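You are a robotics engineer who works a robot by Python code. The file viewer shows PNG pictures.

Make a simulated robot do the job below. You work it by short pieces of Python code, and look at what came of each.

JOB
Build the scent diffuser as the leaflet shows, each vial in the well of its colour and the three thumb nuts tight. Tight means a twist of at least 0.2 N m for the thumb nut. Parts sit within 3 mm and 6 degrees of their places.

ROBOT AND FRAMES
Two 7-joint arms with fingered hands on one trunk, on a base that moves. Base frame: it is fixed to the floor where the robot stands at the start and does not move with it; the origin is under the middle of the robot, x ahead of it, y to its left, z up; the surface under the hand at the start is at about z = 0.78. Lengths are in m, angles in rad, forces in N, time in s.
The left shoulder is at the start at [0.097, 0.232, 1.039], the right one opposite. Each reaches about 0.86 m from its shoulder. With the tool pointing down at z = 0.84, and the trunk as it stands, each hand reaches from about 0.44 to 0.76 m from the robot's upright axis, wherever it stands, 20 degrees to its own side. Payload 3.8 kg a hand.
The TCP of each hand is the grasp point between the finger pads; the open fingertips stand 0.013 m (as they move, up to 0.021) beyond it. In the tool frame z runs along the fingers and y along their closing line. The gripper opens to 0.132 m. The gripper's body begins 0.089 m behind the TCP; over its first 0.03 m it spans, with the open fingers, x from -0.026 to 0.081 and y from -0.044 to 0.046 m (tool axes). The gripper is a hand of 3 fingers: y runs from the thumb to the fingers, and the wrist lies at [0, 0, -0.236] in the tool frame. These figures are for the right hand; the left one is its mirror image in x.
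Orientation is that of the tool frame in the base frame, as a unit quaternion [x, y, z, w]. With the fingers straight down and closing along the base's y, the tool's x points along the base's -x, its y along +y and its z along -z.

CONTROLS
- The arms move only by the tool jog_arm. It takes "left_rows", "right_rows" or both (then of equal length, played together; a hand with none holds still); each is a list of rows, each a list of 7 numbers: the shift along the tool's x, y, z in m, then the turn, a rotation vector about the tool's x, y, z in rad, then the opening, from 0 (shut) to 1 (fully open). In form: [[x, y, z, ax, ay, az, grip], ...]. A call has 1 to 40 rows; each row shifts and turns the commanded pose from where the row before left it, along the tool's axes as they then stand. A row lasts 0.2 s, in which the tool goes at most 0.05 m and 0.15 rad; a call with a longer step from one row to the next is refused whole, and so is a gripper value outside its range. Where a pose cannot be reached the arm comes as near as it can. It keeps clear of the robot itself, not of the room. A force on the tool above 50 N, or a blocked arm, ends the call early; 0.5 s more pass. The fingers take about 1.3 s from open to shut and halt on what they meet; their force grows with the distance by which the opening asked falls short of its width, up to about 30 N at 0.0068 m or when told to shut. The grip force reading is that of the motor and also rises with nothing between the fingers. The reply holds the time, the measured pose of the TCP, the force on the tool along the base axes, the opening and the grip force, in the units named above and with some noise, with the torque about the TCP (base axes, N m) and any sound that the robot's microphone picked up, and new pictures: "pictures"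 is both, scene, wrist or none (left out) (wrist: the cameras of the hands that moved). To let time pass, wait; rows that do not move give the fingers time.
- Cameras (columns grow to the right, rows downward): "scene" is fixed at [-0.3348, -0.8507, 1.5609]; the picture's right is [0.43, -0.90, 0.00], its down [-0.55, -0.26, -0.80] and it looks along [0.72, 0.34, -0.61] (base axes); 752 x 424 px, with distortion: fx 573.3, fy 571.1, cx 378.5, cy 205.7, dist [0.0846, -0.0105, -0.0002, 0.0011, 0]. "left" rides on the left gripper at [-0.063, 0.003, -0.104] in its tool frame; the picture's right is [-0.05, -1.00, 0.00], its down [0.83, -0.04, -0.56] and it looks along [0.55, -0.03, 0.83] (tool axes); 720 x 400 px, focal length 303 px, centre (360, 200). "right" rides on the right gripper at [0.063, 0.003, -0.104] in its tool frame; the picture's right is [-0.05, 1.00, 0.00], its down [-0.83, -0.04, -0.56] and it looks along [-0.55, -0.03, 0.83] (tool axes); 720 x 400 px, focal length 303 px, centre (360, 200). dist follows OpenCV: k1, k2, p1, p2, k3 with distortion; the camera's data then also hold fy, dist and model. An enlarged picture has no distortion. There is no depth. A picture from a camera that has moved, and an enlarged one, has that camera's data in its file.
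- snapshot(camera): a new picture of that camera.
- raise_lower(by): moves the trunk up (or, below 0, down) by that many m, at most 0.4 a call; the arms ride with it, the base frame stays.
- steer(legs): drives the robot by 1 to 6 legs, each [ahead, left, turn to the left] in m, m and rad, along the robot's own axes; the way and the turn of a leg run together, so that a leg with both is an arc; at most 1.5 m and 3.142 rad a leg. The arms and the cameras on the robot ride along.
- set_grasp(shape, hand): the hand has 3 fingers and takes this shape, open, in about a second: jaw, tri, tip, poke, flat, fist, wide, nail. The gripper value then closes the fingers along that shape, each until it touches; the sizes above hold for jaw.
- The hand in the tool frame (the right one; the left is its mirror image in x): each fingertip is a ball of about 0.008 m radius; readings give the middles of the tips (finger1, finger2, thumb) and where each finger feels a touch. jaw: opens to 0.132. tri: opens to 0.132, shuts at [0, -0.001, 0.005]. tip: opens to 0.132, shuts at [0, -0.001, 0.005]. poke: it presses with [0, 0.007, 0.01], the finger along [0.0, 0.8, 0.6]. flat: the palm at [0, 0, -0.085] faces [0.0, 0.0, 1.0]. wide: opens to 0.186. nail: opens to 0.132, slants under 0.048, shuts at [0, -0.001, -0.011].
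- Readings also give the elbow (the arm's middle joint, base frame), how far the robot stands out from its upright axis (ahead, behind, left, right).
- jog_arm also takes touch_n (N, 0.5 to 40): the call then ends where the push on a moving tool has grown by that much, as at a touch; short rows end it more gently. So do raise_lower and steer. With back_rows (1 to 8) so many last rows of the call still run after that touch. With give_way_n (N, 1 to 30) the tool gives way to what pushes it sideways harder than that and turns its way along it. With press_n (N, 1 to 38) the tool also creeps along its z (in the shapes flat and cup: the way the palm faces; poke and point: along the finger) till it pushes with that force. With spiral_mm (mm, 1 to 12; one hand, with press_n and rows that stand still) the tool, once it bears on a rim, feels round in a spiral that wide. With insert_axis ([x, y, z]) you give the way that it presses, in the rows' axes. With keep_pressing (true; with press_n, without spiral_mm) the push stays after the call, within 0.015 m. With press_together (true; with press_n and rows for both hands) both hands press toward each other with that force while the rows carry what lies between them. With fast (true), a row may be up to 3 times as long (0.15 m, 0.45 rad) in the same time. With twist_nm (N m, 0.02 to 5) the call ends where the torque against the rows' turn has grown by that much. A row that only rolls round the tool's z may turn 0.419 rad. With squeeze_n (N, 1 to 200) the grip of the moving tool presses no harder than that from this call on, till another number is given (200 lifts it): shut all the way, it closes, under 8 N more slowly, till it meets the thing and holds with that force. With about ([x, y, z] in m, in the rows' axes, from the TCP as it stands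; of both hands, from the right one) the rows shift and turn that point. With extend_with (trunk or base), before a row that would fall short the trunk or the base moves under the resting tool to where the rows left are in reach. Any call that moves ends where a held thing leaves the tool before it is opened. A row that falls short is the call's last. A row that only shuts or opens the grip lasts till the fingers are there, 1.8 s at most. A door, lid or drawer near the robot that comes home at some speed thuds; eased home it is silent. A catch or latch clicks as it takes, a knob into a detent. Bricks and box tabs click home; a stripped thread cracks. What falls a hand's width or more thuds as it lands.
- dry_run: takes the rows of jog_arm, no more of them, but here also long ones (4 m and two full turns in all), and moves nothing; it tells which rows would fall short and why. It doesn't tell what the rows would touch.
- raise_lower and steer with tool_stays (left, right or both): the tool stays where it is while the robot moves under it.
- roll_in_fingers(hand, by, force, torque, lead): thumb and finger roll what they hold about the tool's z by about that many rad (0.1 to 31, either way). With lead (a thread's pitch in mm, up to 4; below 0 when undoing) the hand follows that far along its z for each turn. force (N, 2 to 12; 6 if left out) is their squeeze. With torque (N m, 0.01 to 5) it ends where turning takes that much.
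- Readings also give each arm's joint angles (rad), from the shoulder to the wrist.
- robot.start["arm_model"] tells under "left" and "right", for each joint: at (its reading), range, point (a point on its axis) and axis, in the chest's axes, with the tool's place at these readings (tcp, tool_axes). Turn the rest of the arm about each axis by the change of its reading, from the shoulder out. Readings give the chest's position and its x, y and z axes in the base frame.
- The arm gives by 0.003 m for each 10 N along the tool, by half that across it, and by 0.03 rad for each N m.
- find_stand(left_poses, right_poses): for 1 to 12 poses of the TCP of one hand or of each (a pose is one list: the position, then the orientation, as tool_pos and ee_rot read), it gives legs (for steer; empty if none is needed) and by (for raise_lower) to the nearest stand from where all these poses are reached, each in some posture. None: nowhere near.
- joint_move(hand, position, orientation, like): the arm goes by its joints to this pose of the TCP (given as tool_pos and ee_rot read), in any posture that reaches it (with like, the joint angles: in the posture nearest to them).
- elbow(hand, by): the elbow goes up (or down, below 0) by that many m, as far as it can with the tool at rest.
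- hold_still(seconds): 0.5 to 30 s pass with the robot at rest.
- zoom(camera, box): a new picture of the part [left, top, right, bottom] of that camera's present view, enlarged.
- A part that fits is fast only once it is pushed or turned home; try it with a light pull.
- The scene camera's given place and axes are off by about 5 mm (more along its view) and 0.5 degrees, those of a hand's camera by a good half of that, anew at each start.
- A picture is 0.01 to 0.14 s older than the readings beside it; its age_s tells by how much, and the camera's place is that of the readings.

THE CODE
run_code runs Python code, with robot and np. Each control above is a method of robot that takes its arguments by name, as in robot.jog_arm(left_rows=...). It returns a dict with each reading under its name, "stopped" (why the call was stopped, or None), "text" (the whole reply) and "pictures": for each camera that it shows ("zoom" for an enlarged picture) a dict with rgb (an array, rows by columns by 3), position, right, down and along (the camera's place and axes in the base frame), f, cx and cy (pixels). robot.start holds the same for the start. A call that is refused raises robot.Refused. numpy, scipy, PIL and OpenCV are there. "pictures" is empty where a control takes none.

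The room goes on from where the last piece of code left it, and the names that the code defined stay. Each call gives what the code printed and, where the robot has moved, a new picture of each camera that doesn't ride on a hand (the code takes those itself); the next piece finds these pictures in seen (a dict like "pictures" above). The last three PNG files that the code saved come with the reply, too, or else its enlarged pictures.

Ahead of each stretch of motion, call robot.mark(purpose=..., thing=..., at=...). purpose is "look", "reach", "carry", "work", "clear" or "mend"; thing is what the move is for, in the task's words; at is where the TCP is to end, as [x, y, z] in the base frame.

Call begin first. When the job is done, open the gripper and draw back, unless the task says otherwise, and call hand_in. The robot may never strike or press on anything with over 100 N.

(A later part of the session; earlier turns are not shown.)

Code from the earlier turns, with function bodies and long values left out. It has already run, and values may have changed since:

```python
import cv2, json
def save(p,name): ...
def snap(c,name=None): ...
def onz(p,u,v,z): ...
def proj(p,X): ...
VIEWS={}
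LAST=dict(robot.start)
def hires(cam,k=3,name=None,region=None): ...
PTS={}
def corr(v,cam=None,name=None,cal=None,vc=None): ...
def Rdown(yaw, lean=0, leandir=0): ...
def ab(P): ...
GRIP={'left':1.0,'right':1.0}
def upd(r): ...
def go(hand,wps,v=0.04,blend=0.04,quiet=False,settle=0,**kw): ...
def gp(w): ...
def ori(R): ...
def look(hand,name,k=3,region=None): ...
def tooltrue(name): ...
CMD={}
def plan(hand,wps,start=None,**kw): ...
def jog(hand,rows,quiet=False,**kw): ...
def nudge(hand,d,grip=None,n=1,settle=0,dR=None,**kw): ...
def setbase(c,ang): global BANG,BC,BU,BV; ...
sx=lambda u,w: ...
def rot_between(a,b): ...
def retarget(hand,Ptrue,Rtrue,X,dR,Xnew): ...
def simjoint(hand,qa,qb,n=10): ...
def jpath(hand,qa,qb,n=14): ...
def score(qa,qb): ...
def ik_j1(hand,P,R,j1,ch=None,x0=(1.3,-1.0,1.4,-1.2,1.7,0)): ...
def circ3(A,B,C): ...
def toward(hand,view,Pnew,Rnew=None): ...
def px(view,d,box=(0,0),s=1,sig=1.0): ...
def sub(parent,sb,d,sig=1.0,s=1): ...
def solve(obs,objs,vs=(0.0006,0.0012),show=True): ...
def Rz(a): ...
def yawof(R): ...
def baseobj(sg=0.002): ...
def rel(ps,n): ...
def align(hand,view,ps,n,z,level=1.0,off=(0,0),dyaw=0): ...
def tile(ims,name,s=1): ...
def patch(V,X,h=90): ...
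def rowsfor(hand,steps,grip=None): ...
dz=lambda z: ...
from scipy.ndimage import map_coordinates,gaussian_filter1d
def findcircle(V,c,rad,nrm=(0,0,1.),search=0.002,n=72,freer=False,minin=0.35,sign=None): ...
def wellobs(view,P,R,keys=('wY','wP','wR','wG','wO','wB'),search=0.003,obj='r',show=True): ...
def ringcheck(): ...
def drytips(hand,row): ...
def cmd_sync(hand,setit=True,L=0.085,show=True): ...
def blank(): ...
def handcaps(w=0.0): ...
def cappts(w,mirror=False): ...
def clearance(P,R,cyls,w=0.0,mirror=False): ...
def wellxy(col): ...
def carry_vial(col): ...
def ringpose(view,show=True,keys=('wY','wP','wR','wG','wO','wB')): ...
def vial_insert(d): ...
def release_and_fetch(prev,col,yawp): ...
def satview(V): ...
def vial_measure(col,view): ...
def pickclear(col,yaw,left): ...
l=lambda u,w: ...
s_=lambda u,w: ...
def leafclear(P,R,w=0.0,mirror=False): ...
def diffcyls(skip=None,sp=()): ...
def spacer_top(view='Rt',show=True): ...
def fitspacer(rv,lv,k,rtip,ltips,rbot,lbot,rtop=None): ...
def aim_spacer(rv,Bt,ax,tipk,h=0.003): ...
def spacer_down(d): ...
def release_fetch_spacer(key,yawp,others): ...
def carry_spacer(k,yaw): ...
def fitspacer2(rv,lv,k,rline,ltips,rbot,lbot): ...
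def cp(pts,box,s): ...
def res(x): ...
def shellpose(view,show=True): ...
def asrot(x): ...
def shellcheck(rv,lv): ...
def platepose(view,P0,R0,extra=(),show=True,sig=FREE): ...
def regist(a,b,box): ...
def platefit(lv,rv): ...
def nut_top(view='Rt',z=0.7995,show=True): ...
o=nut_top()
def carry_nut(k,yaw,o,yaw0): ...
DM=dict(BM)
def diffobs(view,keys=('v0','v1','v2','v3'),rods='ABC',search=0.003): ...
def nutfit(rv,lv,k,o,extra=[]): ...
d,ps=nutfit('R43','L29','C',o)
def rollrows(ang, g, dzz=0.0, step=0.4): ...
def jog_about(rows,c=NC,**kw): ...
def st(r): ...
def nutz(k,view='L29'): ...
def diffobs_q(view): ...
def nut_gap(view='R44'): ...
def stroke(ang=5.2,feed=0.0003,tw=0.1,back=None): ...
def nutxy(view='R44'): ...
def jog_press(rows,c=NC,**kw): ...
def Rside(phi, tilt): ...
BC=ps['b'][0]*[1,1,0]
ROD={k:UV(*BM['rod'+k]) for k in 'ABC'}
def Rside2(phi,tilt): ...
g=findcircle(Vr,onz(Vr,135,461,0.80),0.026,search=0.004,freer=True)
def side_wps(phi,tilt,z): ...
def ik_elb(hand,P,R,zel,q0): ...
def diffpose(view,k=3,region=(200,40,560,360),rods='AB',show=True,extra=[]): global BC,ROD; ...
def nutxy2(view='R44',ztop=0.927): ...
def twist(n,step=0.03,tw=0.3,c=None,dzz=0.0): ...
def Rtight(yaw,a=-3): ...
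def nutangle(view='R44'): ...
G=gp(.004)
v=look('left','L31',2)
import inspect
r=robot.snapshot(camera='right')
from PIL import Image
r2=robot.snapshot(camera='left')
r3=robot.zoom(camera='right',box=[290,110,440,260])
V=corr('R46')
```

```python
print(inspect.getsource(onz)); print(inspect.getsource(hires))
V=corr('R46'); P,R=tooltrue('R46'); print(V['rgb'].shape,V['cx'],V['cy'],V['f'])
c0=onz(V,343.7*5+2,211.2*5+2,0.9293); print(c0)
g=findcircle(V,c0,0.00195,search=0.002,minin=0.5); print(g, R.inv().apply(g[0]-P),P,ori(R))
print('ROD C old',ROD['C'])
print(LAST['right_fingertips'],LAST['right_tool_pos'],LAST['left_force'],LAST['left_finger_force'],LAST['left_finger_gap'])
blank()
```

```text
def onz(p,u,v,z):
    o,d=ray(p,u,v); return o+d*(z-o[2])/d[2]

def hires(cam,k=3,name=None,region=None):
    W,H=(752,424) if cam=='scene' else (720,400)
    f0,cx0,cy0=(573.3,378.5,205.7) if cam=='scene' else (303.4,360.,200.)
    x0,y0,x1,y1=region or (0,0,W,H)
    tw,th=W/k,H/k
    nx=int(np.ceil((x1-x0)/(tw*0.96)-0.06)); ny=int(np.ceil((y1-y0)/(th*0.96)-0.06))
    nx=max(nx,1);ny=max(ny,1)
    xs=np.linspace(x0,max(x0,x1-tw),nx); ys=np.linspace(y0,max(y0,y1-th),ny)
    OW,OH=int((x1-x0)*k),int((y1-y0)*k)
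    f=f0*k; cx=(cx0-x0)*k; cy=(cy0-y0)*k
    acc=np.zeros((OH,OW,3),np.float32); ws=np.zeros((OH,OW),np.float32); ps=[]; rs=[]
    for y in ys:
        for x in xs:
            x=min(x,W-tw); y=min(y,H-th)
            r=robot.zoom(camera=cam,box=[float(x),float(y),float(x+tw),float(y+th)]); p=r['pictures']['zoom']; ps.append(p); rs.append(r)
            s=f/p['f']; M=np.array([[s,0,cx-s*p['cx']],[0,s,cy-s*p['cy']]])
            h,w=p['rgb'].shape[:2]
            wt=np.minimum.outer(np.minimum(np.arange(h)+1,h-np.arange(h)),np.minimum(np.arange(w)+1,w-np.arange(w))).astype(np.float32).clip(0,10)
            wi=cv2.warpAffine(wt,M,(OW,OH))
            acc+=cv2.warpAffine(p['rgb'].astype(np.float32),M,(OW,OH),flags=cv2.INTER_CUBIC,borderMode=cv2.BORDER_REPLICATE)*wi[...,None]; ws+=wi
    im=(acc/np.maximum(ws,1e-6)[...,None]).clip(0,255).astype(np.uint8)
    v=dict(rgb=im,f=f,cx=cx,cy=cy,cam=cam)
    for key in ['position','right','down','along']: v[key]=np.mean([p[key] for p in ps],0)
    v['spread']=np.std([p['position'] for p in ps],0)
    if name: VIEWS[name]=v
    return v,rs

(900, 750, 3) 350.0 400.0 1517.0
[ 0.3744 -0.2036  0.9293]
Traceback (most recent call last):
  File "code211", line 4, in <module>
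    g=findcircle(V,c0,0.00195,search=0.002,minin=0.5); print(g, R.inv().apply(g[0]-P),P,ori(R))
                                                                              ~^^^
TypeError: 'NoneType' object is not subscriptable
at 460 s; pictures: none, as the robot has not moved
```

```python
c0=onz(V,(343.3-290)*5,(211.5-120)*5,0.9293); print(c0)
g=findcircle(V,c0,0.00195,search=0.002,minin=0.5); print(g, R.inv().apply(g[0]-P),P,ori(R))
print('ROD C old',ROD['C'],'B',ROD['B'],'BC',BC)
print(LAST['right_fingertips'],LAST['right_tool_pos'],LAST['left_force'],LAST['left_finger_force'],LAST['left_finger_gap'])
sh=g[0]-ROD['C']; BC=BC+sh*[1,1,0]; setbase(BC,BANG)
ps=diffpose('R47',3,(240,60,520,360),rods='BC'); print(ROD)
NT=R.inv().apply(ROD['C']-P)*[1,1,0]+[0,0,0.0045]; print(NT, nutangle('R46'),BANG)
blank()
```

```text
[ 0.3032 -0.3965  0.9293]
(array([ 0.3034, -0.3963,  0.9293]), 0.00195, np.float64(1.0)) [-0.0124 -0.005   0.0035] [ 0.2902 -0.3942  0.9331] yaw 101.96 z [-0.0093  0.0505 -0.9987]
ROD C old [ 0.2939 -0.3902  0.9293] B [ 0.3773 -0.3727  0.9293] BC [ 0.3295 -0.3522  0.    ]
[[0.0127, 0.0253, 0.0048], [-0.0121, 0.0253, 0.0054], [0.0001, -0.0266, 0.0036]] [0.2908, -0.3947, 0.933] [2.8, 0.6, -0.7] 14.1 0.1123
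R47 ['b:rodC']
rms 0.00 [] {'R47': [0.0, 0.0, 0.0, 0.0, -0.0, 0.0]}
[ 0.3389 -0.3584 -0.    ] -23.170273194235165
{'A': array([ 0.3418, -0.3065,  0.9293]), 'B': array([ 0.3867, -0.3789,  0.9293]), 'C': array([ 0.3033, -0.3964,  0.9293])}
[-0.0123 -0.0051  0.0045] (25.4, 0.27, 271) -23.170273194235165
at 460 s; pictures: z0.png
```

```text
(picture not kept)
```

```python
V=corr('R47')
def pxv(u,v,k=3,o=(240,60)): return ((u-o[0])*k,(v-o[1])*k)
s=onz(V,*pxv(416.5,273),0.932); b=onz(V,*pxv(367,328.5),0.9293); c=ROD['C']; print(s,b,c,np.linalg.norm(b-c),np.linalg.norm((s-c)[:2]),np.linalg.norm((s-b)[:2]))
hub=findcircle(V,s*[1,1,0]+dz(0.9226),0.013,search=0.003); print(hub)
BC=hub[0]*[1,1,0]; d=b-c; d0=Rz(BANG).apply(DM['rodB']-DM['rodC']); da=np.degrees(np.arctan2(d[1],d[0])-np.arctan2(d0[1],d0[0])); print(da)
setbase(BC,BANG+da); ps=diffpose('R47',3,(240,60,520,360),rods='BC'); print(ROD,ab(BC))
print(nutangle('R46'),BANG)
snap('scene'); v,_=hires('scene',4,'S90',(300,60,560,260)); save(v['rgb'],'a1.png') if False else Image.fromarray(v['rgb']).save('a1.png')
```

```text
[ 0.3337 -0.357   0.932 ] [ 0.3838 -0.3729  0.9293] [ 0.3033 -0.3964  0.9293] 0.083856223866253 0.04969046855518112 0.05262884411793287
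(array([ 0.3352, -0.3562,  0.9226]), 0.013, np.float64(0.8055555555555556))
Traceback (most recent call last):
  File "code213", line 5, in <module>
    BC=hub[0]*[1,1,0]; d=b-c; d0=Rz(BANG).apply(DM['rodB']-DM['rodC']); da=np.degrees(np.arctan2(d[1],d[0])-np.arctan2(d0[1],d0[0])); print(da)
                                                ~~~~~~~~~~^~~~~~~~~~~
TypeError: unsupported operand type(s) for -: 'tuple' and 'tuple'
at 460 s; pictures: none, as the robot has not moved
```

```python
BC=hub[0]*[1,1,0]; d=b-c; d0=Rz(BANG).apply(np.array(DM['rodB'])-np.array(DM['rodC'])); da=np.degrees(np.arctan2(d[1],d[0])-np.arctan2(d0[1],d0[0])); print(da)
setbase(BC,BANG+da); ps=diffpose('R47',3,(240,60,520,360),rods='BC'); print(ROD,ab(BC))
print(nutangle('R46'),BANG)
snap('scene'); v,_=hires('scene',4,'S90',(260,60,560,290)); Image.fromarray(v['rgb']).save('a1.png')
```

```text
4.417286565279418
R47 ['b:v3', 'b:rodB', 'b:rodC']
rms 1.61 [] {'R47': [-0.0, -0.0, 0.0, 0.1, -0.1, -0.0]}
[ 0.3356 -0.3558 -0.    ] -18.603220760847673
{'A': array([ 0.3344, -0.3038,  0.9293]), 'B': array([ 0.3849, -0.3724,  0.9293]), 'C': array([ 0.3032, -0.3965,  0.9293])} [ 0.4497 -0.1925]
(25.4, 0.27, 271) -18.603220760847673
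at 460 s; pictures: a1.png
```

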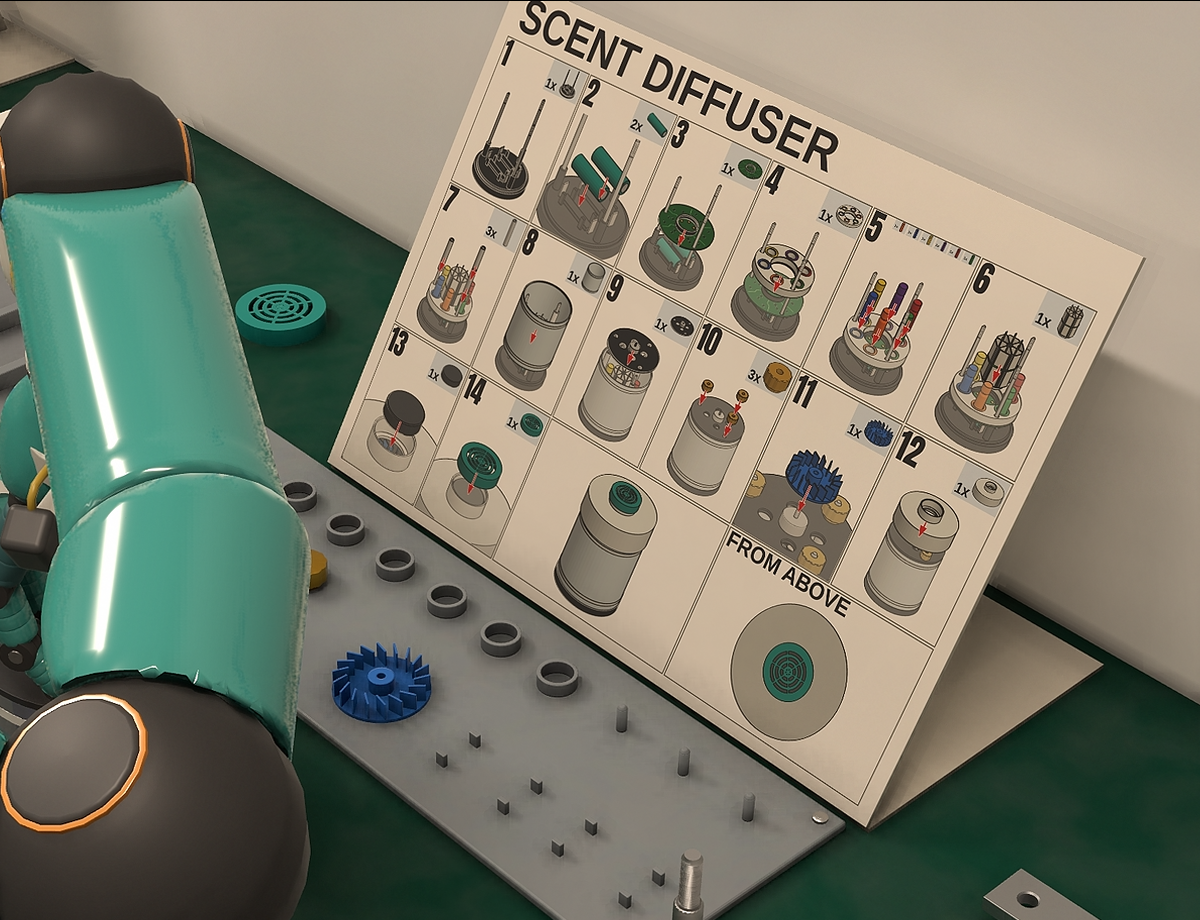

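```python
from scipy.optimize import fsolve
def simgrip(x0,asked,sq,mu,k=3.3,cl=0.35,cd=0.9):
    # quasi-static relaxation; mm and N; hand slips about +z on the nut
    hx,hy=-x0,0.0; a=18.0; d=0.0
    for it in range(20000):
        pts=np.array([[hx+12,hy+a+d/2],[hx-12,hy+a-d/2],[hx,hy-a]]); r=np.linalg.norm(pts,axis=1); n=pts/r[:,None]; N=np.maximum(k*(20-r),0)
        t=np.stack([n[:,1],-n[:,0]],1); f=N[:,None]*(n+mu*t)
        F=(f[0,1]+f[1,1]-f[2,1])/2; gap=2*a-17; Fm=min(sq,4.4*max(gap-asked,0))
        a+=0.002*(F-Fm); d+=0.002*((f[0,1]-f[1,1])-d/cd); hx+=0.002*(f[:,0].sum()-(hx+x0)/cl); hy+=0.002*(f[:,1].sum()-hy/cl)
    return dict(T=round(mu*N.sum()*0.012,3),N=N.round(1),F=round(F,1),gap=round(gap,1),d=round(d,1),side=f.sum(0).round(1))
for mu in (0.5,0.8):
    print('mu',mu,'light',simgrip(0,9,6,mu),'\n try2',simgrip(0,9,30,mu))
    for x0 in(-3,0,3,6):
        print('  x0',x0,simgrip(x0,5,14,mu))
blank()
```

```text
mu 0.5 light {'T': np.float64(0.084), 'N': array([3.9, 2. , 8. ]), 'F': np.float64(6.0), 'gap': np.float64(15.4), 'd': np.float64(-0.4), 'side': array([-0.6, -3.9])} 
 try2 {'T': np.float64(0.174), 'N': array([ 9.7,  6.2, 13.2]), 'F': np.float64(11.3), 'gap': np.float64(11.6), 'd': np.float64(-4.2), 'side': array([ 4.1, -4.7])}
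  x0 -3 {'T': np.float64(0.186), 'N': array([ 7.1,  9.7, 14.3]), 'F': np.float64(12.5), 'gap': np.float64(7.8), 'd': np.float64(-11.2), 'side': array([ 6.5, -6.7])}
  x0 0 {'T': np.float64(0.214), 'N': array([13.6,  8.7, 13.3]), 'F': np.float64(9.6), 'gap': np.float64(7.2), 'd': np.float64(-13.2), 'side': array([10.7, -9.8])}
  x0 3 {'T': np.float64(0.211), 'N': array([13.3,  3.1, 18.8]), 'F': np.float64(13.1), 'gap': np.float64(8.0), 'd': np.float64(5.6), 'side': array([-5.5, -2.7])}
  x0 6 {'T': np.float64(0.16), 'N': array([ 9.9,  0. , 16.8]), 'F': np.float64(8.0), 'gap': np.float64(6.8), 'd': np.float64(8.3), 'side': array([-11.4,   2.4])}
mu 0.8 light {'T': np.float64(0.148), 'N': array([5.2, 2.1, 8.1]), 'F': np.float64(6.0), 'gap': np.float64(15.1), 'd': np.float64(-1.3), 'side': array([ 0.1, -4.2])} 
 try2 {'T': np.float64(0.257), 'N': array([12. ,  5.7,  9.1]), 'F': np.float64(5.9), 'gap': np.float64(10.4), 'd': np.float64(-11.5), 'side': array([10.5, -9. ])}
  x0 -3 {'T': np.float64(0.276), 'N': array([ 8.4,  8.6, 11.8]), 'F': np.float64(9.3), 'gap': np.float64(7.1), 'd': np.float64(-15.1), 'side': array([ 6.9, -9.9])}
  x0 0 {'T': np.float64(0.0), 'N': array([0., 0., 0.]), 'F': np.float64(-0.0), 'gap': np.float64(-57.0), 'd': np.float64(-0.0), 'side': array([0., 0.])}
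  x0 3 {'T': np.float64(0.0), 'N': array([0., 0., 0.]), 'F': np.float64(-0.0), 'gap': np.float64(-56.5), 'd': np.float64(-0.0), 'side': array([0., 0.])}
  x0 6 {'T': np.float64(0.243), 'N': array([ 7.2,  0. , 18.1]), 'F': np.float64(2.6), 'gap': np.float64(5.6), 'd': np.float64(6.5), 'side': array([-17.3,   9.2])}
at 460 s; pictures: z0.png
```

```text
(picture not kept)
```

```python
def tinfo(r): st(r); print('   tips',r['right_fingertips'],r.get('right_touch'),'left',r['left_force'],r['left_wrist_torque'])
Pc,Rc=CMD['right']; print(Pc,ori(Rc))
NT=np.array([0.001,0.0014,0.0045]); P,R=tooltrue('R47'); cur=R.inv().apply(ROD['C']-P); print(cur)
d=R.apply([cur[0]-NT[0],cur[1]-NT[1],0]); d[2]=0.9292-P[2]; print(d)
robot.mark(purpose='work',thing='thumb nut',at=[float(x) for x in Pc+d])
r=go('right',[(Pc+d*[1,1,0.6],None,gp(.030),0.006),(Pc+d,None,gp(.026),0.002)],blend=0.003,settle=2,quiet=True); tinfo(r)
print(nutxy2()[0]); blank()
```

```text
[ 0.2902 -0.394   0.9329] yaw 102.00 z [-0.0109  0.0512 -0.9986]
[-0.0122 -0.0051  0.0036]
[ 0.0142 -0.0037 -0.0039]
stop None t 461.1 P [ 0.3042 -0.3973  0.9288] F [0.8, -0.1, -0.6] T [0.01, 0.03, 0.0] gap 0.0259 gf 0.1 q [1.98, 1.58, -1.02, 2.13, -1.17, 1.71, 2.04] None
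   tips [[0.0121, 0.0211, 0.0056], [-0.0121, 0.0209, 0.0047], [0.0003, -0.0224, 0.0035]] None left [3.0, 0.4, 0.0] [0.01, 0.08, 0.24]
[0.0012 0.0018 0.0046]
at 461 s; pictures: scene, z0.png
```

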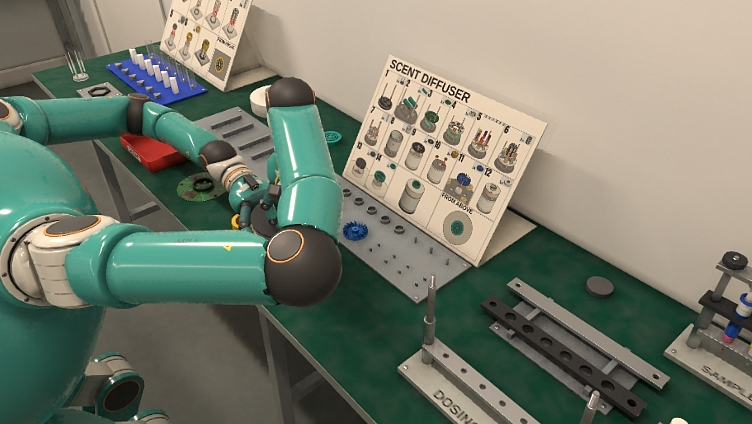

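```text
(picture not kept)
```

```python
r=jog_about([[0]*6+[gp(.005)]],c=NT,squeeze_n=19); tinfo(r)
tz=np.array(r['right_fingertips'])[:,2]
if r['right_finger_gap']>0.008 and tz.min()>0.001 and not r['stopped']:
    r=twist(3,step=0.1,tw=0.25,dzz=-0.0006); print(r['text'])
look('right','R48',5,(290,120,440,300)); Image.fromarray(VIEWS['R48']['rgb']).save('a1.png')
```

```text
stop None t 462.0 P [ 0.3047 -0.3984  0.9304] F [-2.0, 0.8, 2.8] T [-0.04, 0.0, -0.03] gap 0.0135 gf 0.1 q [1.98, 1.58, -1.02, 2.13, -1.17, 1.71, 2.04] None
   tips [[0.0123, 0.0175, 0.0061], [-0.0116, 0.0167, 0.0062], [-0.0004, -0.0195, 0.0063]] None left [4.5, 0.1, 0.5] [0.01, 0.06, 0.2]
stop None t 463.1 P [ 0.3034 -0.3985  0.9283] F [-0.4, -2.0, 0.4] T [-0.03, 0.0, 0.02] gap 0.0103 gf 18.1 q [2.01, 1.6, -1.07, 2.14, -1.17, 1.68, 2.33] None
[[0.0119, 0.0116, 0.005], [-0.0118, 0.0091, 0.0046], [0.001, -0.0121, 0.0039]] [[0.0099, 0.011, 0.005], [-0.0087, 0.0085, 0.0051], [0.0004, -0.0094, 0.0033]] left [3.6, 1.4, -0.2] [0.01, 0.04, 0.02] yaw 84.81 z [ 0.0047  0.0521 -0.9986]
clock: 463.1
left_tool_pos: [0.3306, -0.3525, 0.8667]
left_ee_rot: [-0.437, 0.663, -0.335, -0.507]
left_force: [3.6, 1.4, -0.2]
left_wrist_torque: [0.01, 0.04, 0.02]
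left_finger_gap: 0.1124
left_finger_force: 14.1
left_shape: wide
left_fingertips: [[-0.0128, 0.062, 0.0044], [0.0118, 0.062, 0.0048], [0.0002, -0.0718, 0.0035]]
left_touch: [[-0.012, 0.0597, 0.004], [0.0114, 0.0599, 0.005], [-0.0008, -0.0686, -0.0079]]
left_joint angles: [1.628, 0.709, -1.176, 1.937, -1.794, 0.325, 1.461]
left_elbow: [0.5013, 0.1452, 0.9209]
right_tool_pos: [0.3034, -0.3985, 0.9283]
right_ee_rot: [0.047, 0.999, 0.025, 0.001]
right_force: [-0.4, -2.0, 0.4]
right_wrist_torque: [-0.03, 0.0, 0.02]
right_finger_gap: 0.0103
right_finger_force: 18.1
right_shape: tip
right_fingertips: [[0.0119, 0.0116, 0.005], [-0.0118, 0.0091, 0.0046], [0.001, -0.0121, 0.0039]]
right_touch: [[0.0099, 0.011, 0.005], [-0.0087, 0.0085, 0.0051], [0.0004, -0.0094, 0.0033]]
right_joint angles: [2.014, 1.602, -1.068, 2.143, -1.173, 1.682, 2.334]
right_elbow: [0.0563, -0.57, 1.113]
right joints allow a turn about the tool's z of: [0.698, -5.411]
trunk travel left (down, up): [-0.328, 0.154]
robot x, y, heading: [0.019, -0.0019, -0.403]
stands out: [0.507, 0.283, 0.383, 0.574]
chest position: [0.066, -0.0241, 1.0293]
chest axes: [[0.7915, -0.335, -0.5112], [0.3898, 0.9209, 0.0], [0.4708, -0.1993, 0.8594]]
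at 463 s; pictures: scene, a1.png
```

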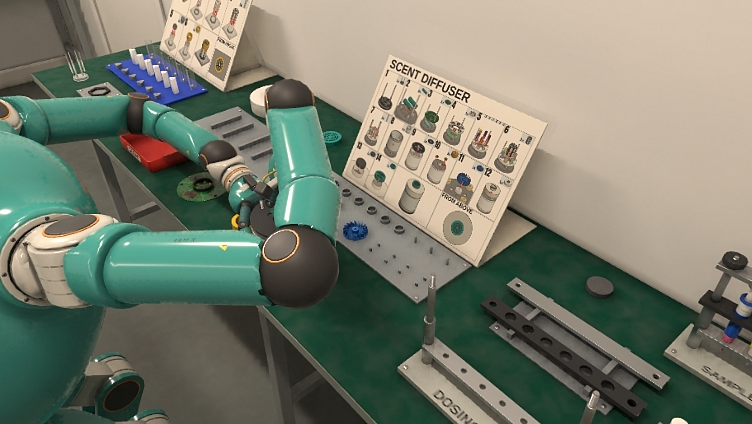

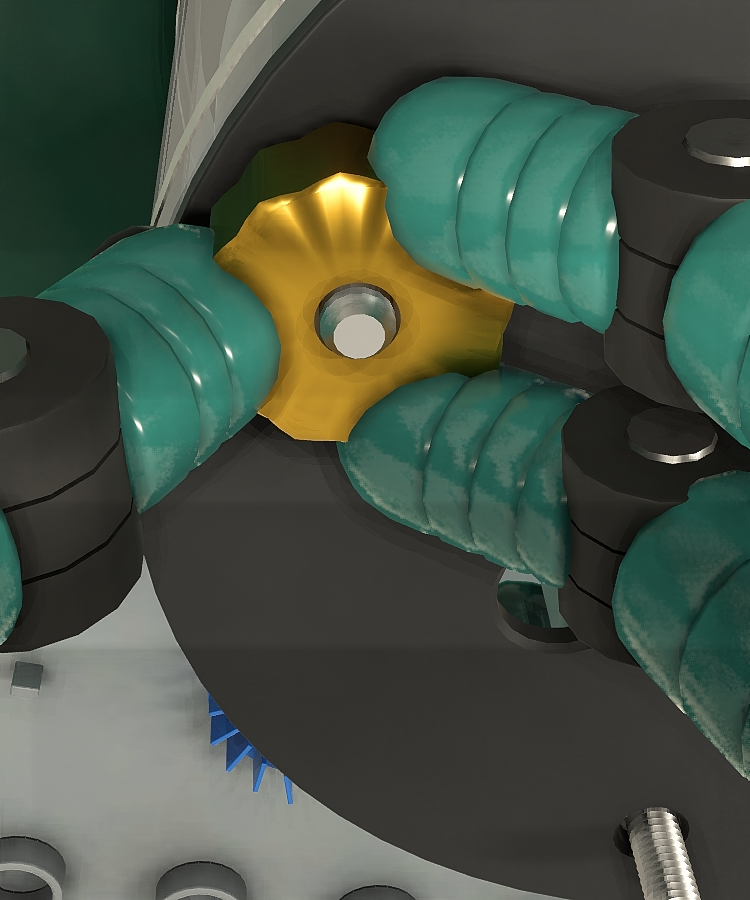

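```python
r=twist(3,step=0.1,tw=0.25,dzz=-0.0003); print(r['left_force'],r['left_wrist_torque'],r['left_fingertips'])
look('right','R49',5,(290,120,440,300)); Image.fromarray(np.hstack([VIEWS['R48']['rgb'],VIEWS['R49']['rgb']])).save('a1.png')
```

```text
stop None t 464.2 P [ 0.3029 -0.3986  0.9286] F [-5.1, -4.0, 2.1] T [0.08, 0.01, 0.06] gap 0.0094 gf 19.1 q [2.02, 1.61, -1.07, 2.15, -1.18, 1.67, 2.63] None
[[0.0119, 0.0144, 0.0056], [-0.0123, 0.0029, 0.0018], [-0.0001, -0.0098, 0.0022]] [[0.0105, 0.0124, 0.0053], [-0.0082, 0.0067, 0.0057], [-0.0002, -0.0075, 0.0017]] left [4.5, 2.7, 0.0] [0.01, 0.07, -0.02] yaw 67.62 z [ 0.0199  0.0484 -0.9986]
[4.5, 2.7, 0.0] [0.01, 0.07, -0.02] [[-0.0128, 0.062, 0.0044], [0.0118, 0.062, 0.0048], [0.0002, -0.0718, 0.0035]]
at 464 s; pictures: scene, a1.png
```

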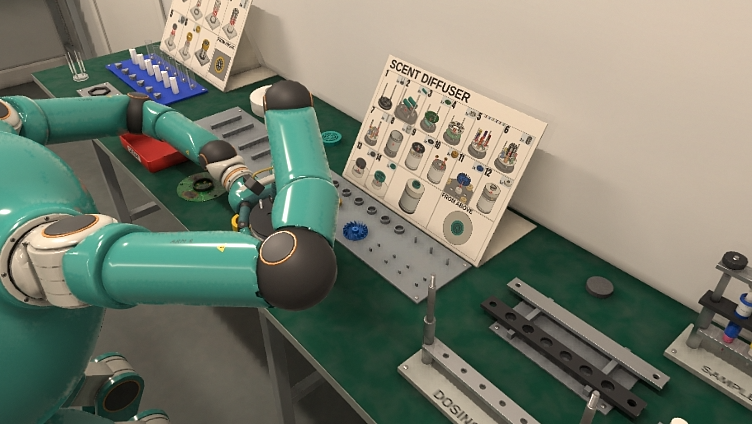

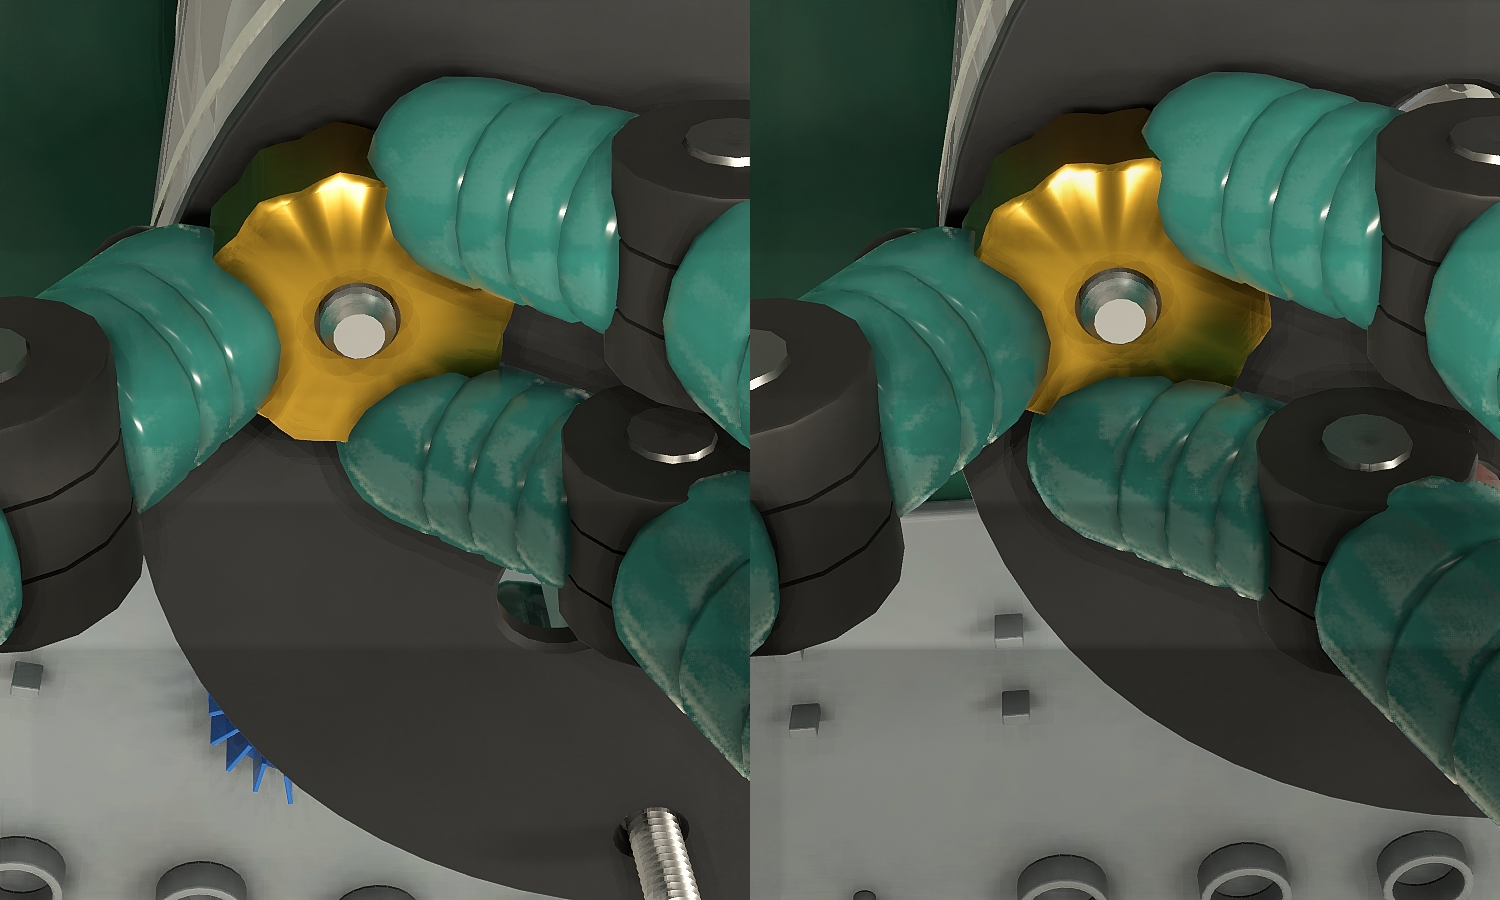

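```python
def flute(view,c=None):
    """phase (deg mod 30, base frame) of the flutes from the gold outline, where the outline borders the dark plate"""
    return nutangle(view)
o=nutxy2()[0]; print(o,nutangle('R44'),nutangle('R48'),nutangle('R49'))
G=GRIP['right']
r=jog_about([[0,0,0,0,0,0.36,G]],c=np.array([0.0,0.0014,0.0]),twist_nm=0.22); tinfo(r); print(ori(CMD['right'][1]))
look('right','R50',5,(290,120,440,300)); Image.fromarray(np.hstack([VIEWS['R49']['rgb'],VIEWS['R50']['rgb']])).save('a1.png'); print(nutangle('R50'))
```

```text
Traceback (most recent call last):
  File "code219", line 4, in <module>
    o=nutxy2()[0]; print(o,nutangle('R44'),nutangle('R48'),nutangle('R49'))
      ~~~~~~^^
  File "code198", line 9, in nutxy2
    g=findcircle(V,c0,0.00195,search=0.004,minin=0.5); X=g[0].copy(); X[2]=P[2]-0.0045
                                                         ~^^^
TypeError: 'NoneType' object is not subscriptable
at 464 s; pictures: 2360_zoom.png, 2361_zoom.png
```

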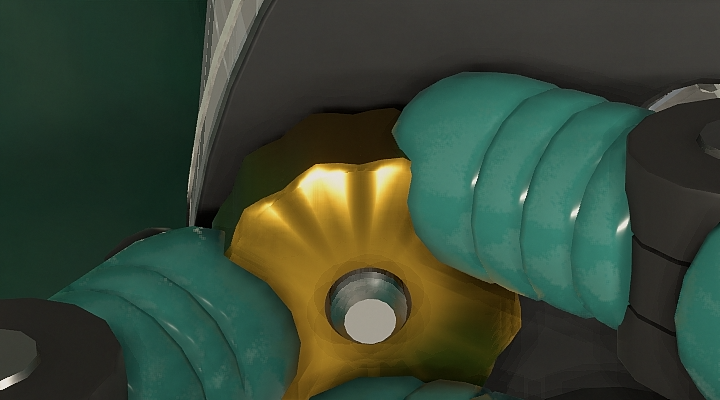

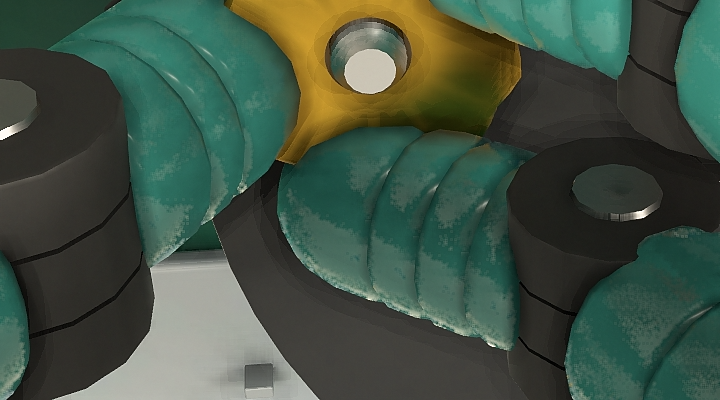

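```python
def rodtip(view,guess,search=0.008,z=0.9293):
    V=corr(view); xs=np.arange(-search,search+1e-9,0.0001); X=np.stack([*np.meshgrid(guess[0]+xs,guess[1]+xs),np.full((len(xs),len(xs)),z)],-1)
    U=proj(V,X.reshape(-1,3)); I=np.stack([map_coordinates(V['rgb'][...,k].astype(np.float32),[U[:,1],U[:,0]],order=1,mode='nearest') for k in range(3)],-1).reshape(len(xs),len(xs),3)
    g=I.mean(2); m=((I.max(2)-I.min(2))<0.18*g)*np.clip(g,0,200)/200
    yy,xx=np.mgrid[-28:29,-28:29]; rr=np.hypot(xx,yy); K=(rr<18)/(rr<18).sum()-0.7*((rr>21)&(rr<28))/((rr>21)&(rr<28)).sum()
    S=cv2.filter2D(m.astype(np.float32),-1,K.astype(np.float32)); i=np.unravel_index(S.argmax(),S.shape); c=X[i]
    f=findcircle(V,c,0.00195,search=0.001,minin=0.4)
    return (f[0] if f is not None else c),float(S.max())
def nutin(view='R44',shot=True):
    if shot: look('right',view,5,(290,120,434,270))
    P,R=tooltrue(view); c,s=rodtip(view,P); X=c.copy(); X[2]=P[2]-0.0045
    return R.inv().apply(X-P),c,s
for v in ['R48','R49']: print(nutin(v,False),tooltrue(v)[0])
blank()
```

```text
(array([0.0016, 0.0031, 0.0047]), array([ 0.302 , -0.3954,  0.9293]), 0.8173566460609436) [ 0.3033 -0.3989  0.9288]
(array([0.0026, 0.004 , 0.0047]), array([ 0.302 , -0.3939,  0.9293]), 0.8273867964744568) [ 0.3028 -0.3988  0.9294]
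at 464 s; pictures: z0.png
```

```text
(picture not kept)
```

```python
G=GRIP['right']
r=jog_about([[0,0,0,0,0,0.36,G]],c=np.array([0.0015,0.0025,0.0]),twist_nm=0.22); tinfo(r); print(ori(CMD['right'][1]))
look('right','R50',5,(290,120,440,300)); Image.fromarray(np.hstack([VIEWS['R49']['rgb'],VIEWS['R50']['rgb']])).save('a1.png'); print(nutin('R50',False))
```

```text
stop None t 464.9 P [ 0.3013 -0.3996  0.9291] F [-3.9, -2.4, 1.6] T [-0.09, -0.12, 0.31] gap 0.009 gf 17.7 q [2.02, 1.62, -1.08, 2.16, -1.18, 1.66, 2.98] None
   tips [[0.0125, 0.0134, 0.0061], [-0.0116, 0.0041, 0.0021], [0.0008, -0.0115, 0.003]] [[0.0108, 0.0134, 0.0052], [-0.0087, 0.0036, 0.0095], [0.0013, -0.0082, 0.0026]] left [4.4, 2.5, 0.4] [-0.02, 0.1, -0.07]
yaw 46.97 z [ 0.0199  0.0484 -0.9986]
(array([0.0026, 0.0035, 0.0047]), array([ 0.3016, -0.394 ,  0.9293]), 0.7893953323364258)
at 465 s; pictures: scene, a1.png
```

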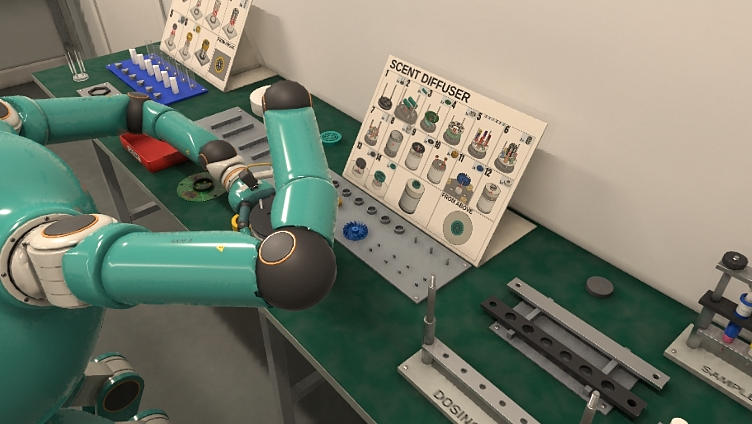

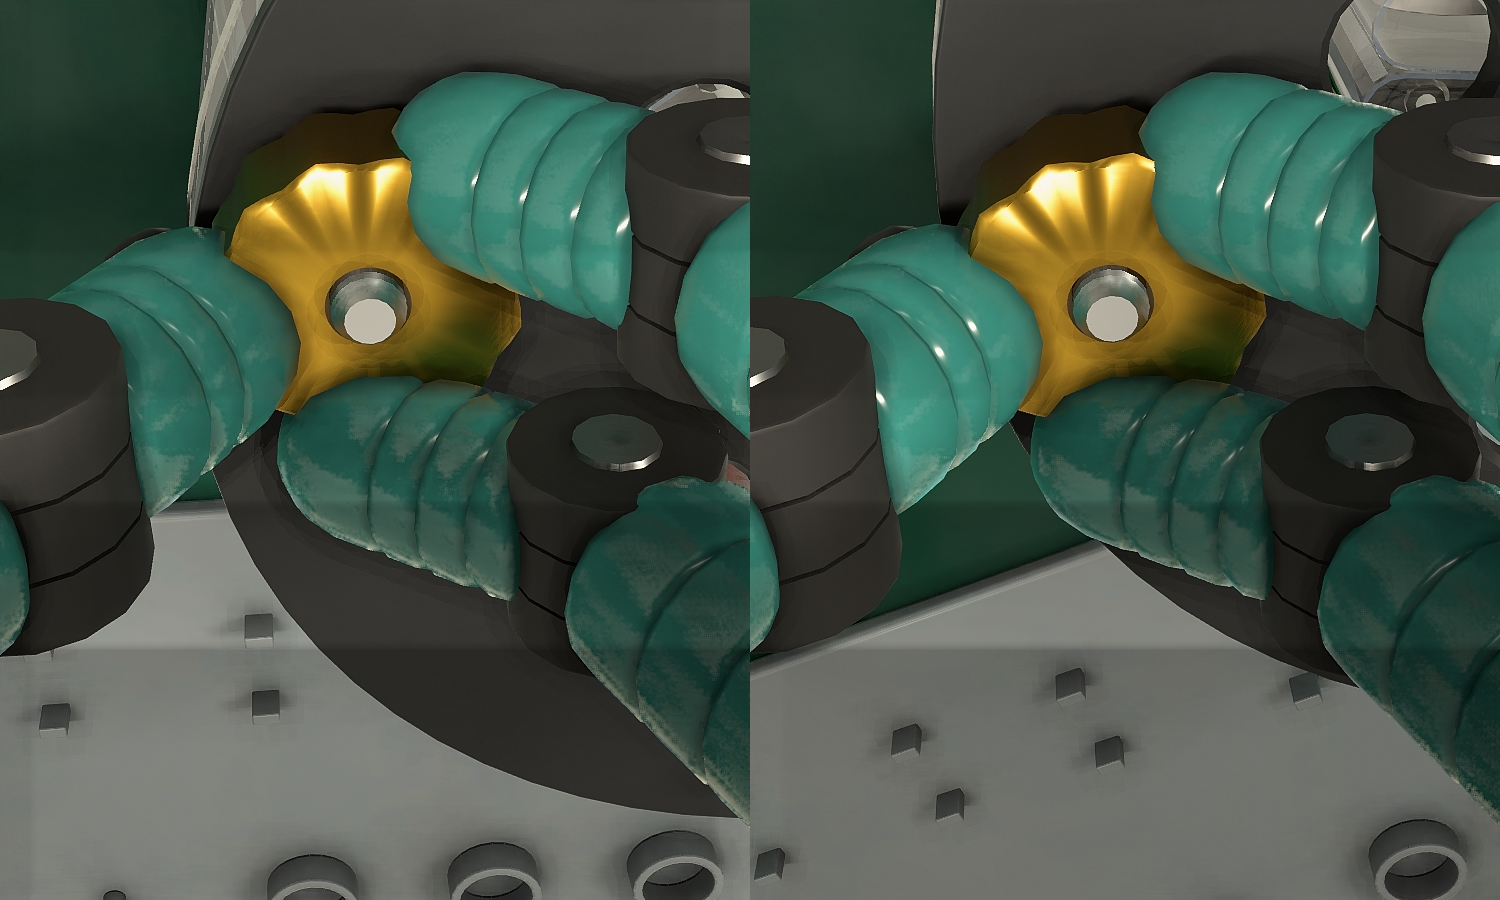

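```python
def rect(view,c,z=0.9269,S=0.016,n=360):
    V=corr(view); xs=np.linspace(-S,S,n); X=np.stack([*np.meshgrid(c[0]+xs,c[1]-xs),np.full((n,n),z)],-1); U=proj(V,X.reshape(-1,3))
    return np.stack([map_coordinates(V['rgb'][...,k].astype(np.float32),[U[:,1],U[:,0]],order=1,mode='nearest') for k in range(3)],-1).reshape(n,n,3).clip(0,255).astype(np.uint8)
ims=[]
for v in ['R46','R48','R49','R50']:
    c,s=rodtip(v,ROD['C']); im=rect(v,c).copy()
    for a in range(0,360,30):
        cv2.line(im,(int(180+148*np.cos(np.radians(a))),int(180-148*np.sin(np.radians(a)))),(int(180+170*np.cos(np.radians(a))),int(180-170*np.sin(np.radians(a)))),(255,0,255),1)
    V=corr(v); b=findcircle(V,c*[1,1,0]+dz(0.9269),0.00335,search=0.001,minin=0.3); P,R=tooltrue(v)
    print(v,c,s,'bore off',R.inv().apply(b[0]-c*[1,1,0]-dz(0.9269))*1000,b[2]); ims.append(im)
Image.fromarray(np.vstack([np.hstack(ims[:2]),np.hstack(ims[2:])])).resize((1300,1300),Image.LANCZOS).save('a1.png')
```

```text
R46 [ 0.3034 -0.3963  0.9293] 0.7274858355522156 bore off [-0.0129 -0.0112 -0.0006] 0.6111111111111112
R48 [ 0.302  -0.3954  0.9293] 0.8176394104957581 bore off [ 0.0013 -0.0184 -0.0009] 0.7361111111111112
R49 [ 0.302  -0.3939  0.9293] 0.8274363875389099 bore off [ 0.0321 -0.0293 -0.0015] 0.7916666666666666
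R50 [ 0.3016 -0.394   0.9293] 0.7896514534950256 bore off [-0.0852 -0.1978 -0.0108] 0.8472222222222222
at 465 s; pictures: a1.png
```

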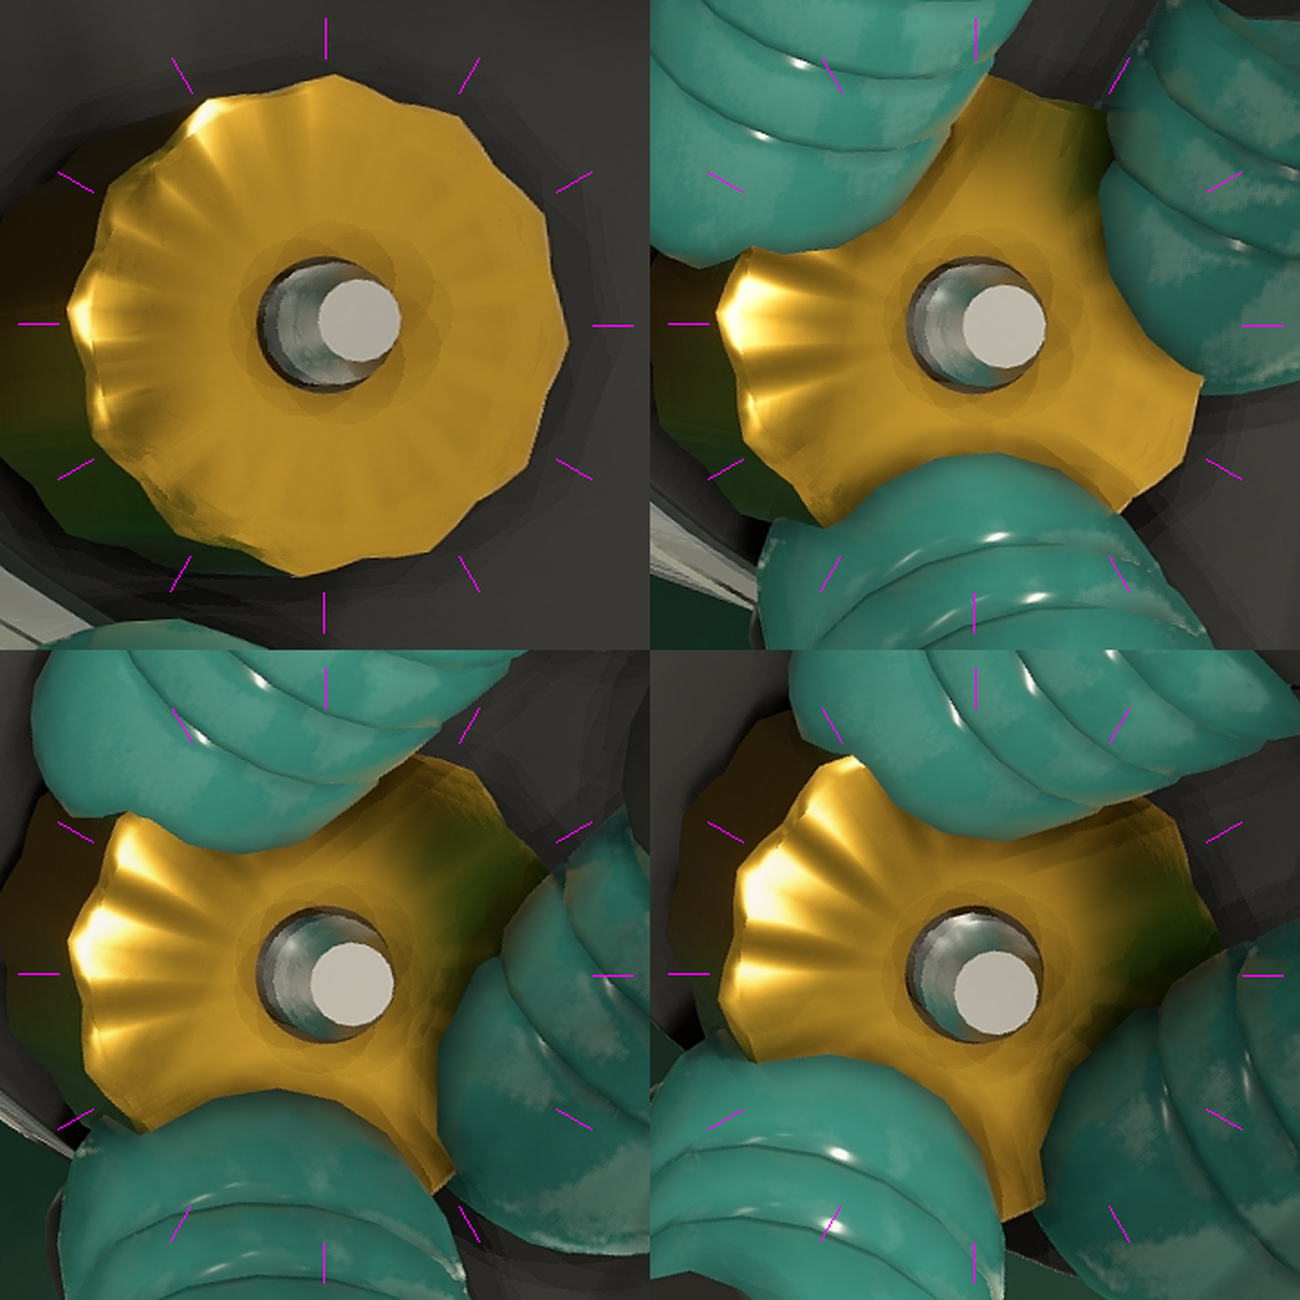

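```python
Pc,Rc=CMD['right']
robot.mark(purpose='clear',thing='thumb nut',at=[float(Pc[0]),float(Pc[1]),0.945])
r=jog('right',[[0]*6+[gp(.030)]],quiet=True); tinfo(r)
r=nudge('right',[0,0,0.008],n=2,quiet=True); tinfo(r)
look('right','R51',5,(290,120,440,300)); c,s=rodtip('R51',ROD['C']); NT=np.array([0.001,0.003,0.012]); print(c,s,nutangle('R51'))
ps=diffpose('R52',3,(200,40,560,360),rods='ABC'); print(ROD)
Image.fromarray(np.hstack([cv2.resize(rect('R51',c),(600,600)),cv2.resize(VIEWS['R52']['rgb'],(675,600))])).save('a1.png')
```

```text
stop None t 467.2 P [ 0.3011 -0.3996  0.9291] F [-0.5, -0.3, 0.5] T [0.05, 0.01, 0.02] gap 0.0308 gf 0.0 q [2.02, 1.62, -1.08, 2.16, -1.18, 1.66, 2.98] None
   tips [[0.012, 0.0231, 0.0054], [-0.0122, 0.0236, 0.0053], [0.0005, -0.0243, 0.0033]] None left [3.5, 2.2, 0.2] [0.03, 0.09, -0.07]
stop None t 468.1 P [ 0.3035 -0.3985  0.9368] F [0.1, -0.3, 0.0] T [-0.04, -0.03, -0.04] gap 0.0301 gf 0.0 q [2.04, 1.61, -1.07, 2.15, -1.17, 1.68, 2.99] None
   tips [[0.012, 0.0231, 0.0054], [-0.0121, 0.0225, 0.0052], [0.0005, -0.0243, 0.0033]] None left [2.8, 2.9, 0.1] [0.03, 0.09, -0.07]
[ 0.3004 -0.3934  0.9293] 0.7394974231719971 (9.9, 0.27, 26)
R52 ['b:v1', 'b:rodB', 'b:rodC']
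rms 7.28 [('R52', 'b:v1', np.float64(6.2)), ('R52', 'b:rodB', np.float64(3.1)), ('R52', 'b:rodC', np.float64(10.5))] {'R52': [0.0, -0.0, -0.6, -0.1, -0.1, -0.0]}
[ 0.3342 -0.3542  0.    ] -19.082091052640873
{'A': array([ 0.3333, -0.3022,  0.9293]), 'B': array([ 0.3833, -0.3712,  0.9293]), 'C': array([ 0.3014, -0.3946,  0.9293])}
at 468 s; pictures: scene, a1.png
```

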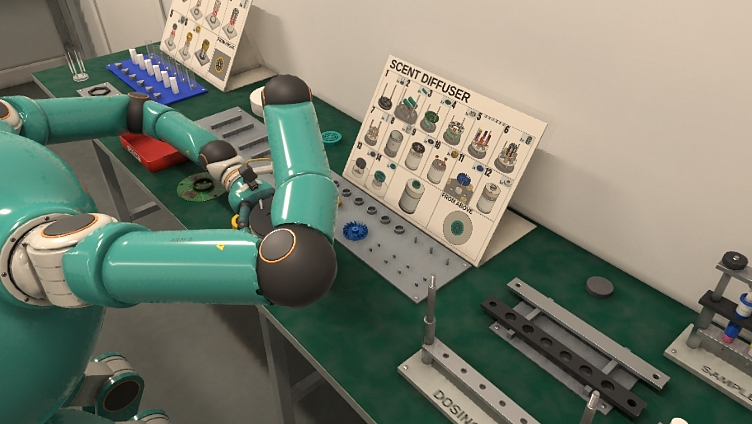

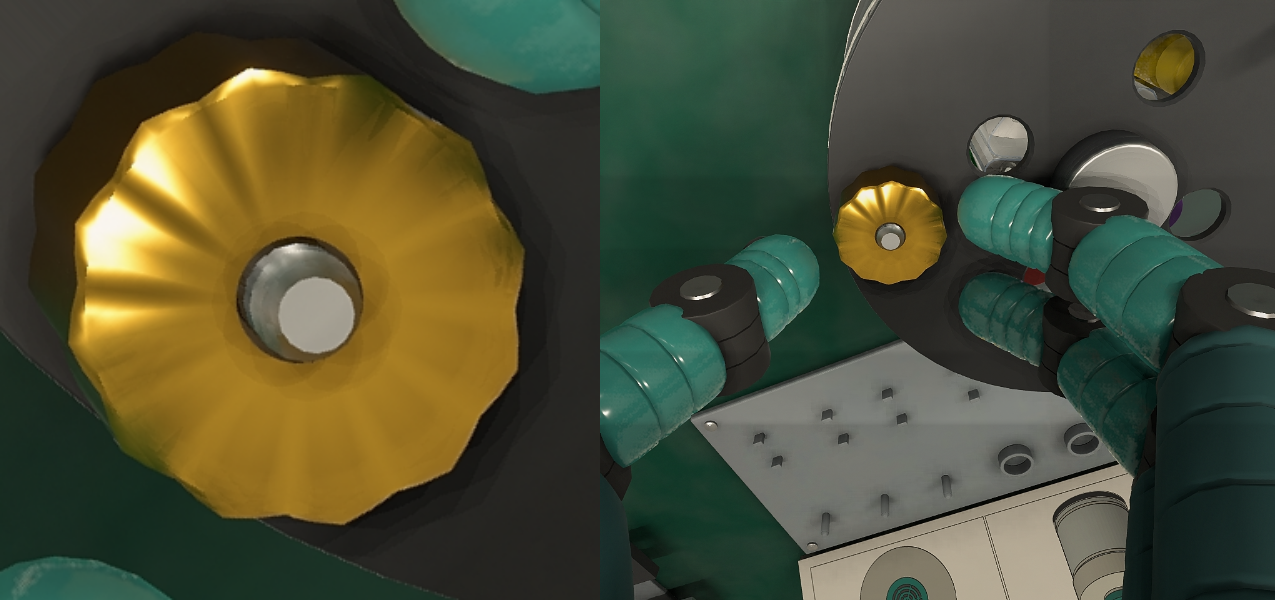

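```python
Pc,Rc=CMD['right']; N2=np.array([*PTS['nut2'][:2],0.7995]); Rw=Rdown(250); Pg=N2*[1,1,0]+dz(0.800)-Rw.apply([0,0.0015,0])
robot.mark(purpose='reach',thing='thumb nut',at=[float(x) for x in Pg])
wps=[(Pc+[0.005,0,0.035],Rdown(62),gp(.030)),(np.array([0.42,-0.372,0.985]),Rdown(140),None),(Pg+[-0.012,-0.003,0.13],Rdown(225),None),(Pg+dz(0.028),Rw,None)]
rows=plan('right',wps,v=0.03,w=0.145,blend=[0.02,0.05,0.05]); print(len(rows)); print(robot.dry_run(right_rows=rows)['text'][:400])
r=jog('right',rows+[[0]*6+[rows[-1][6]]],quiet=True); tinfo(r)
look('right','R53',4,(280,80,460,280)); V=corr('R53'); g=findcircle(V,N2,0.00335,search=0.004,minin=0.4); print(g,N2); P,R=tooltrue('R53'); print(R.inv().apply(g[0]-P))
Image.fromarray(VIEWS['R53']['rgb']).save('a1.png')
```

```text
27
every row is in reach
right fingertips at the last pose, as now bent (base frame): [[0.545, -0.364, 0.823], [0.522, -0.356, 0.823], [0.549, -0.316, 0.824]]
stop None t 474.0 P [ 0.5434 -0.3378  0.8264] F [0.2, 0.2, 0.2] T [0.01, 0.02, -0.01] gap 0.0301 gf 0.1 q [2.02, 0.82, -1.25, 1.28, -1.54, 1.63, -0.71] None
   tips [[0.012, 0.0231, 0.0054], [-0.0121, 0.0225, 0.0052], [0.0005, -0.0243, 0.0033]] None left [1.2, 1.1, 0.4] [0.01, 0.11, 0.01]
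(array([ 0.541 , -0.34  ,  0.7995]), 0.00335, np.float64(1.0)) [ 0.5404 -0.34    0.7995]
[-0.0011  0.0021  0.0272]
at 474 s; pictures: scene, a1.png
```

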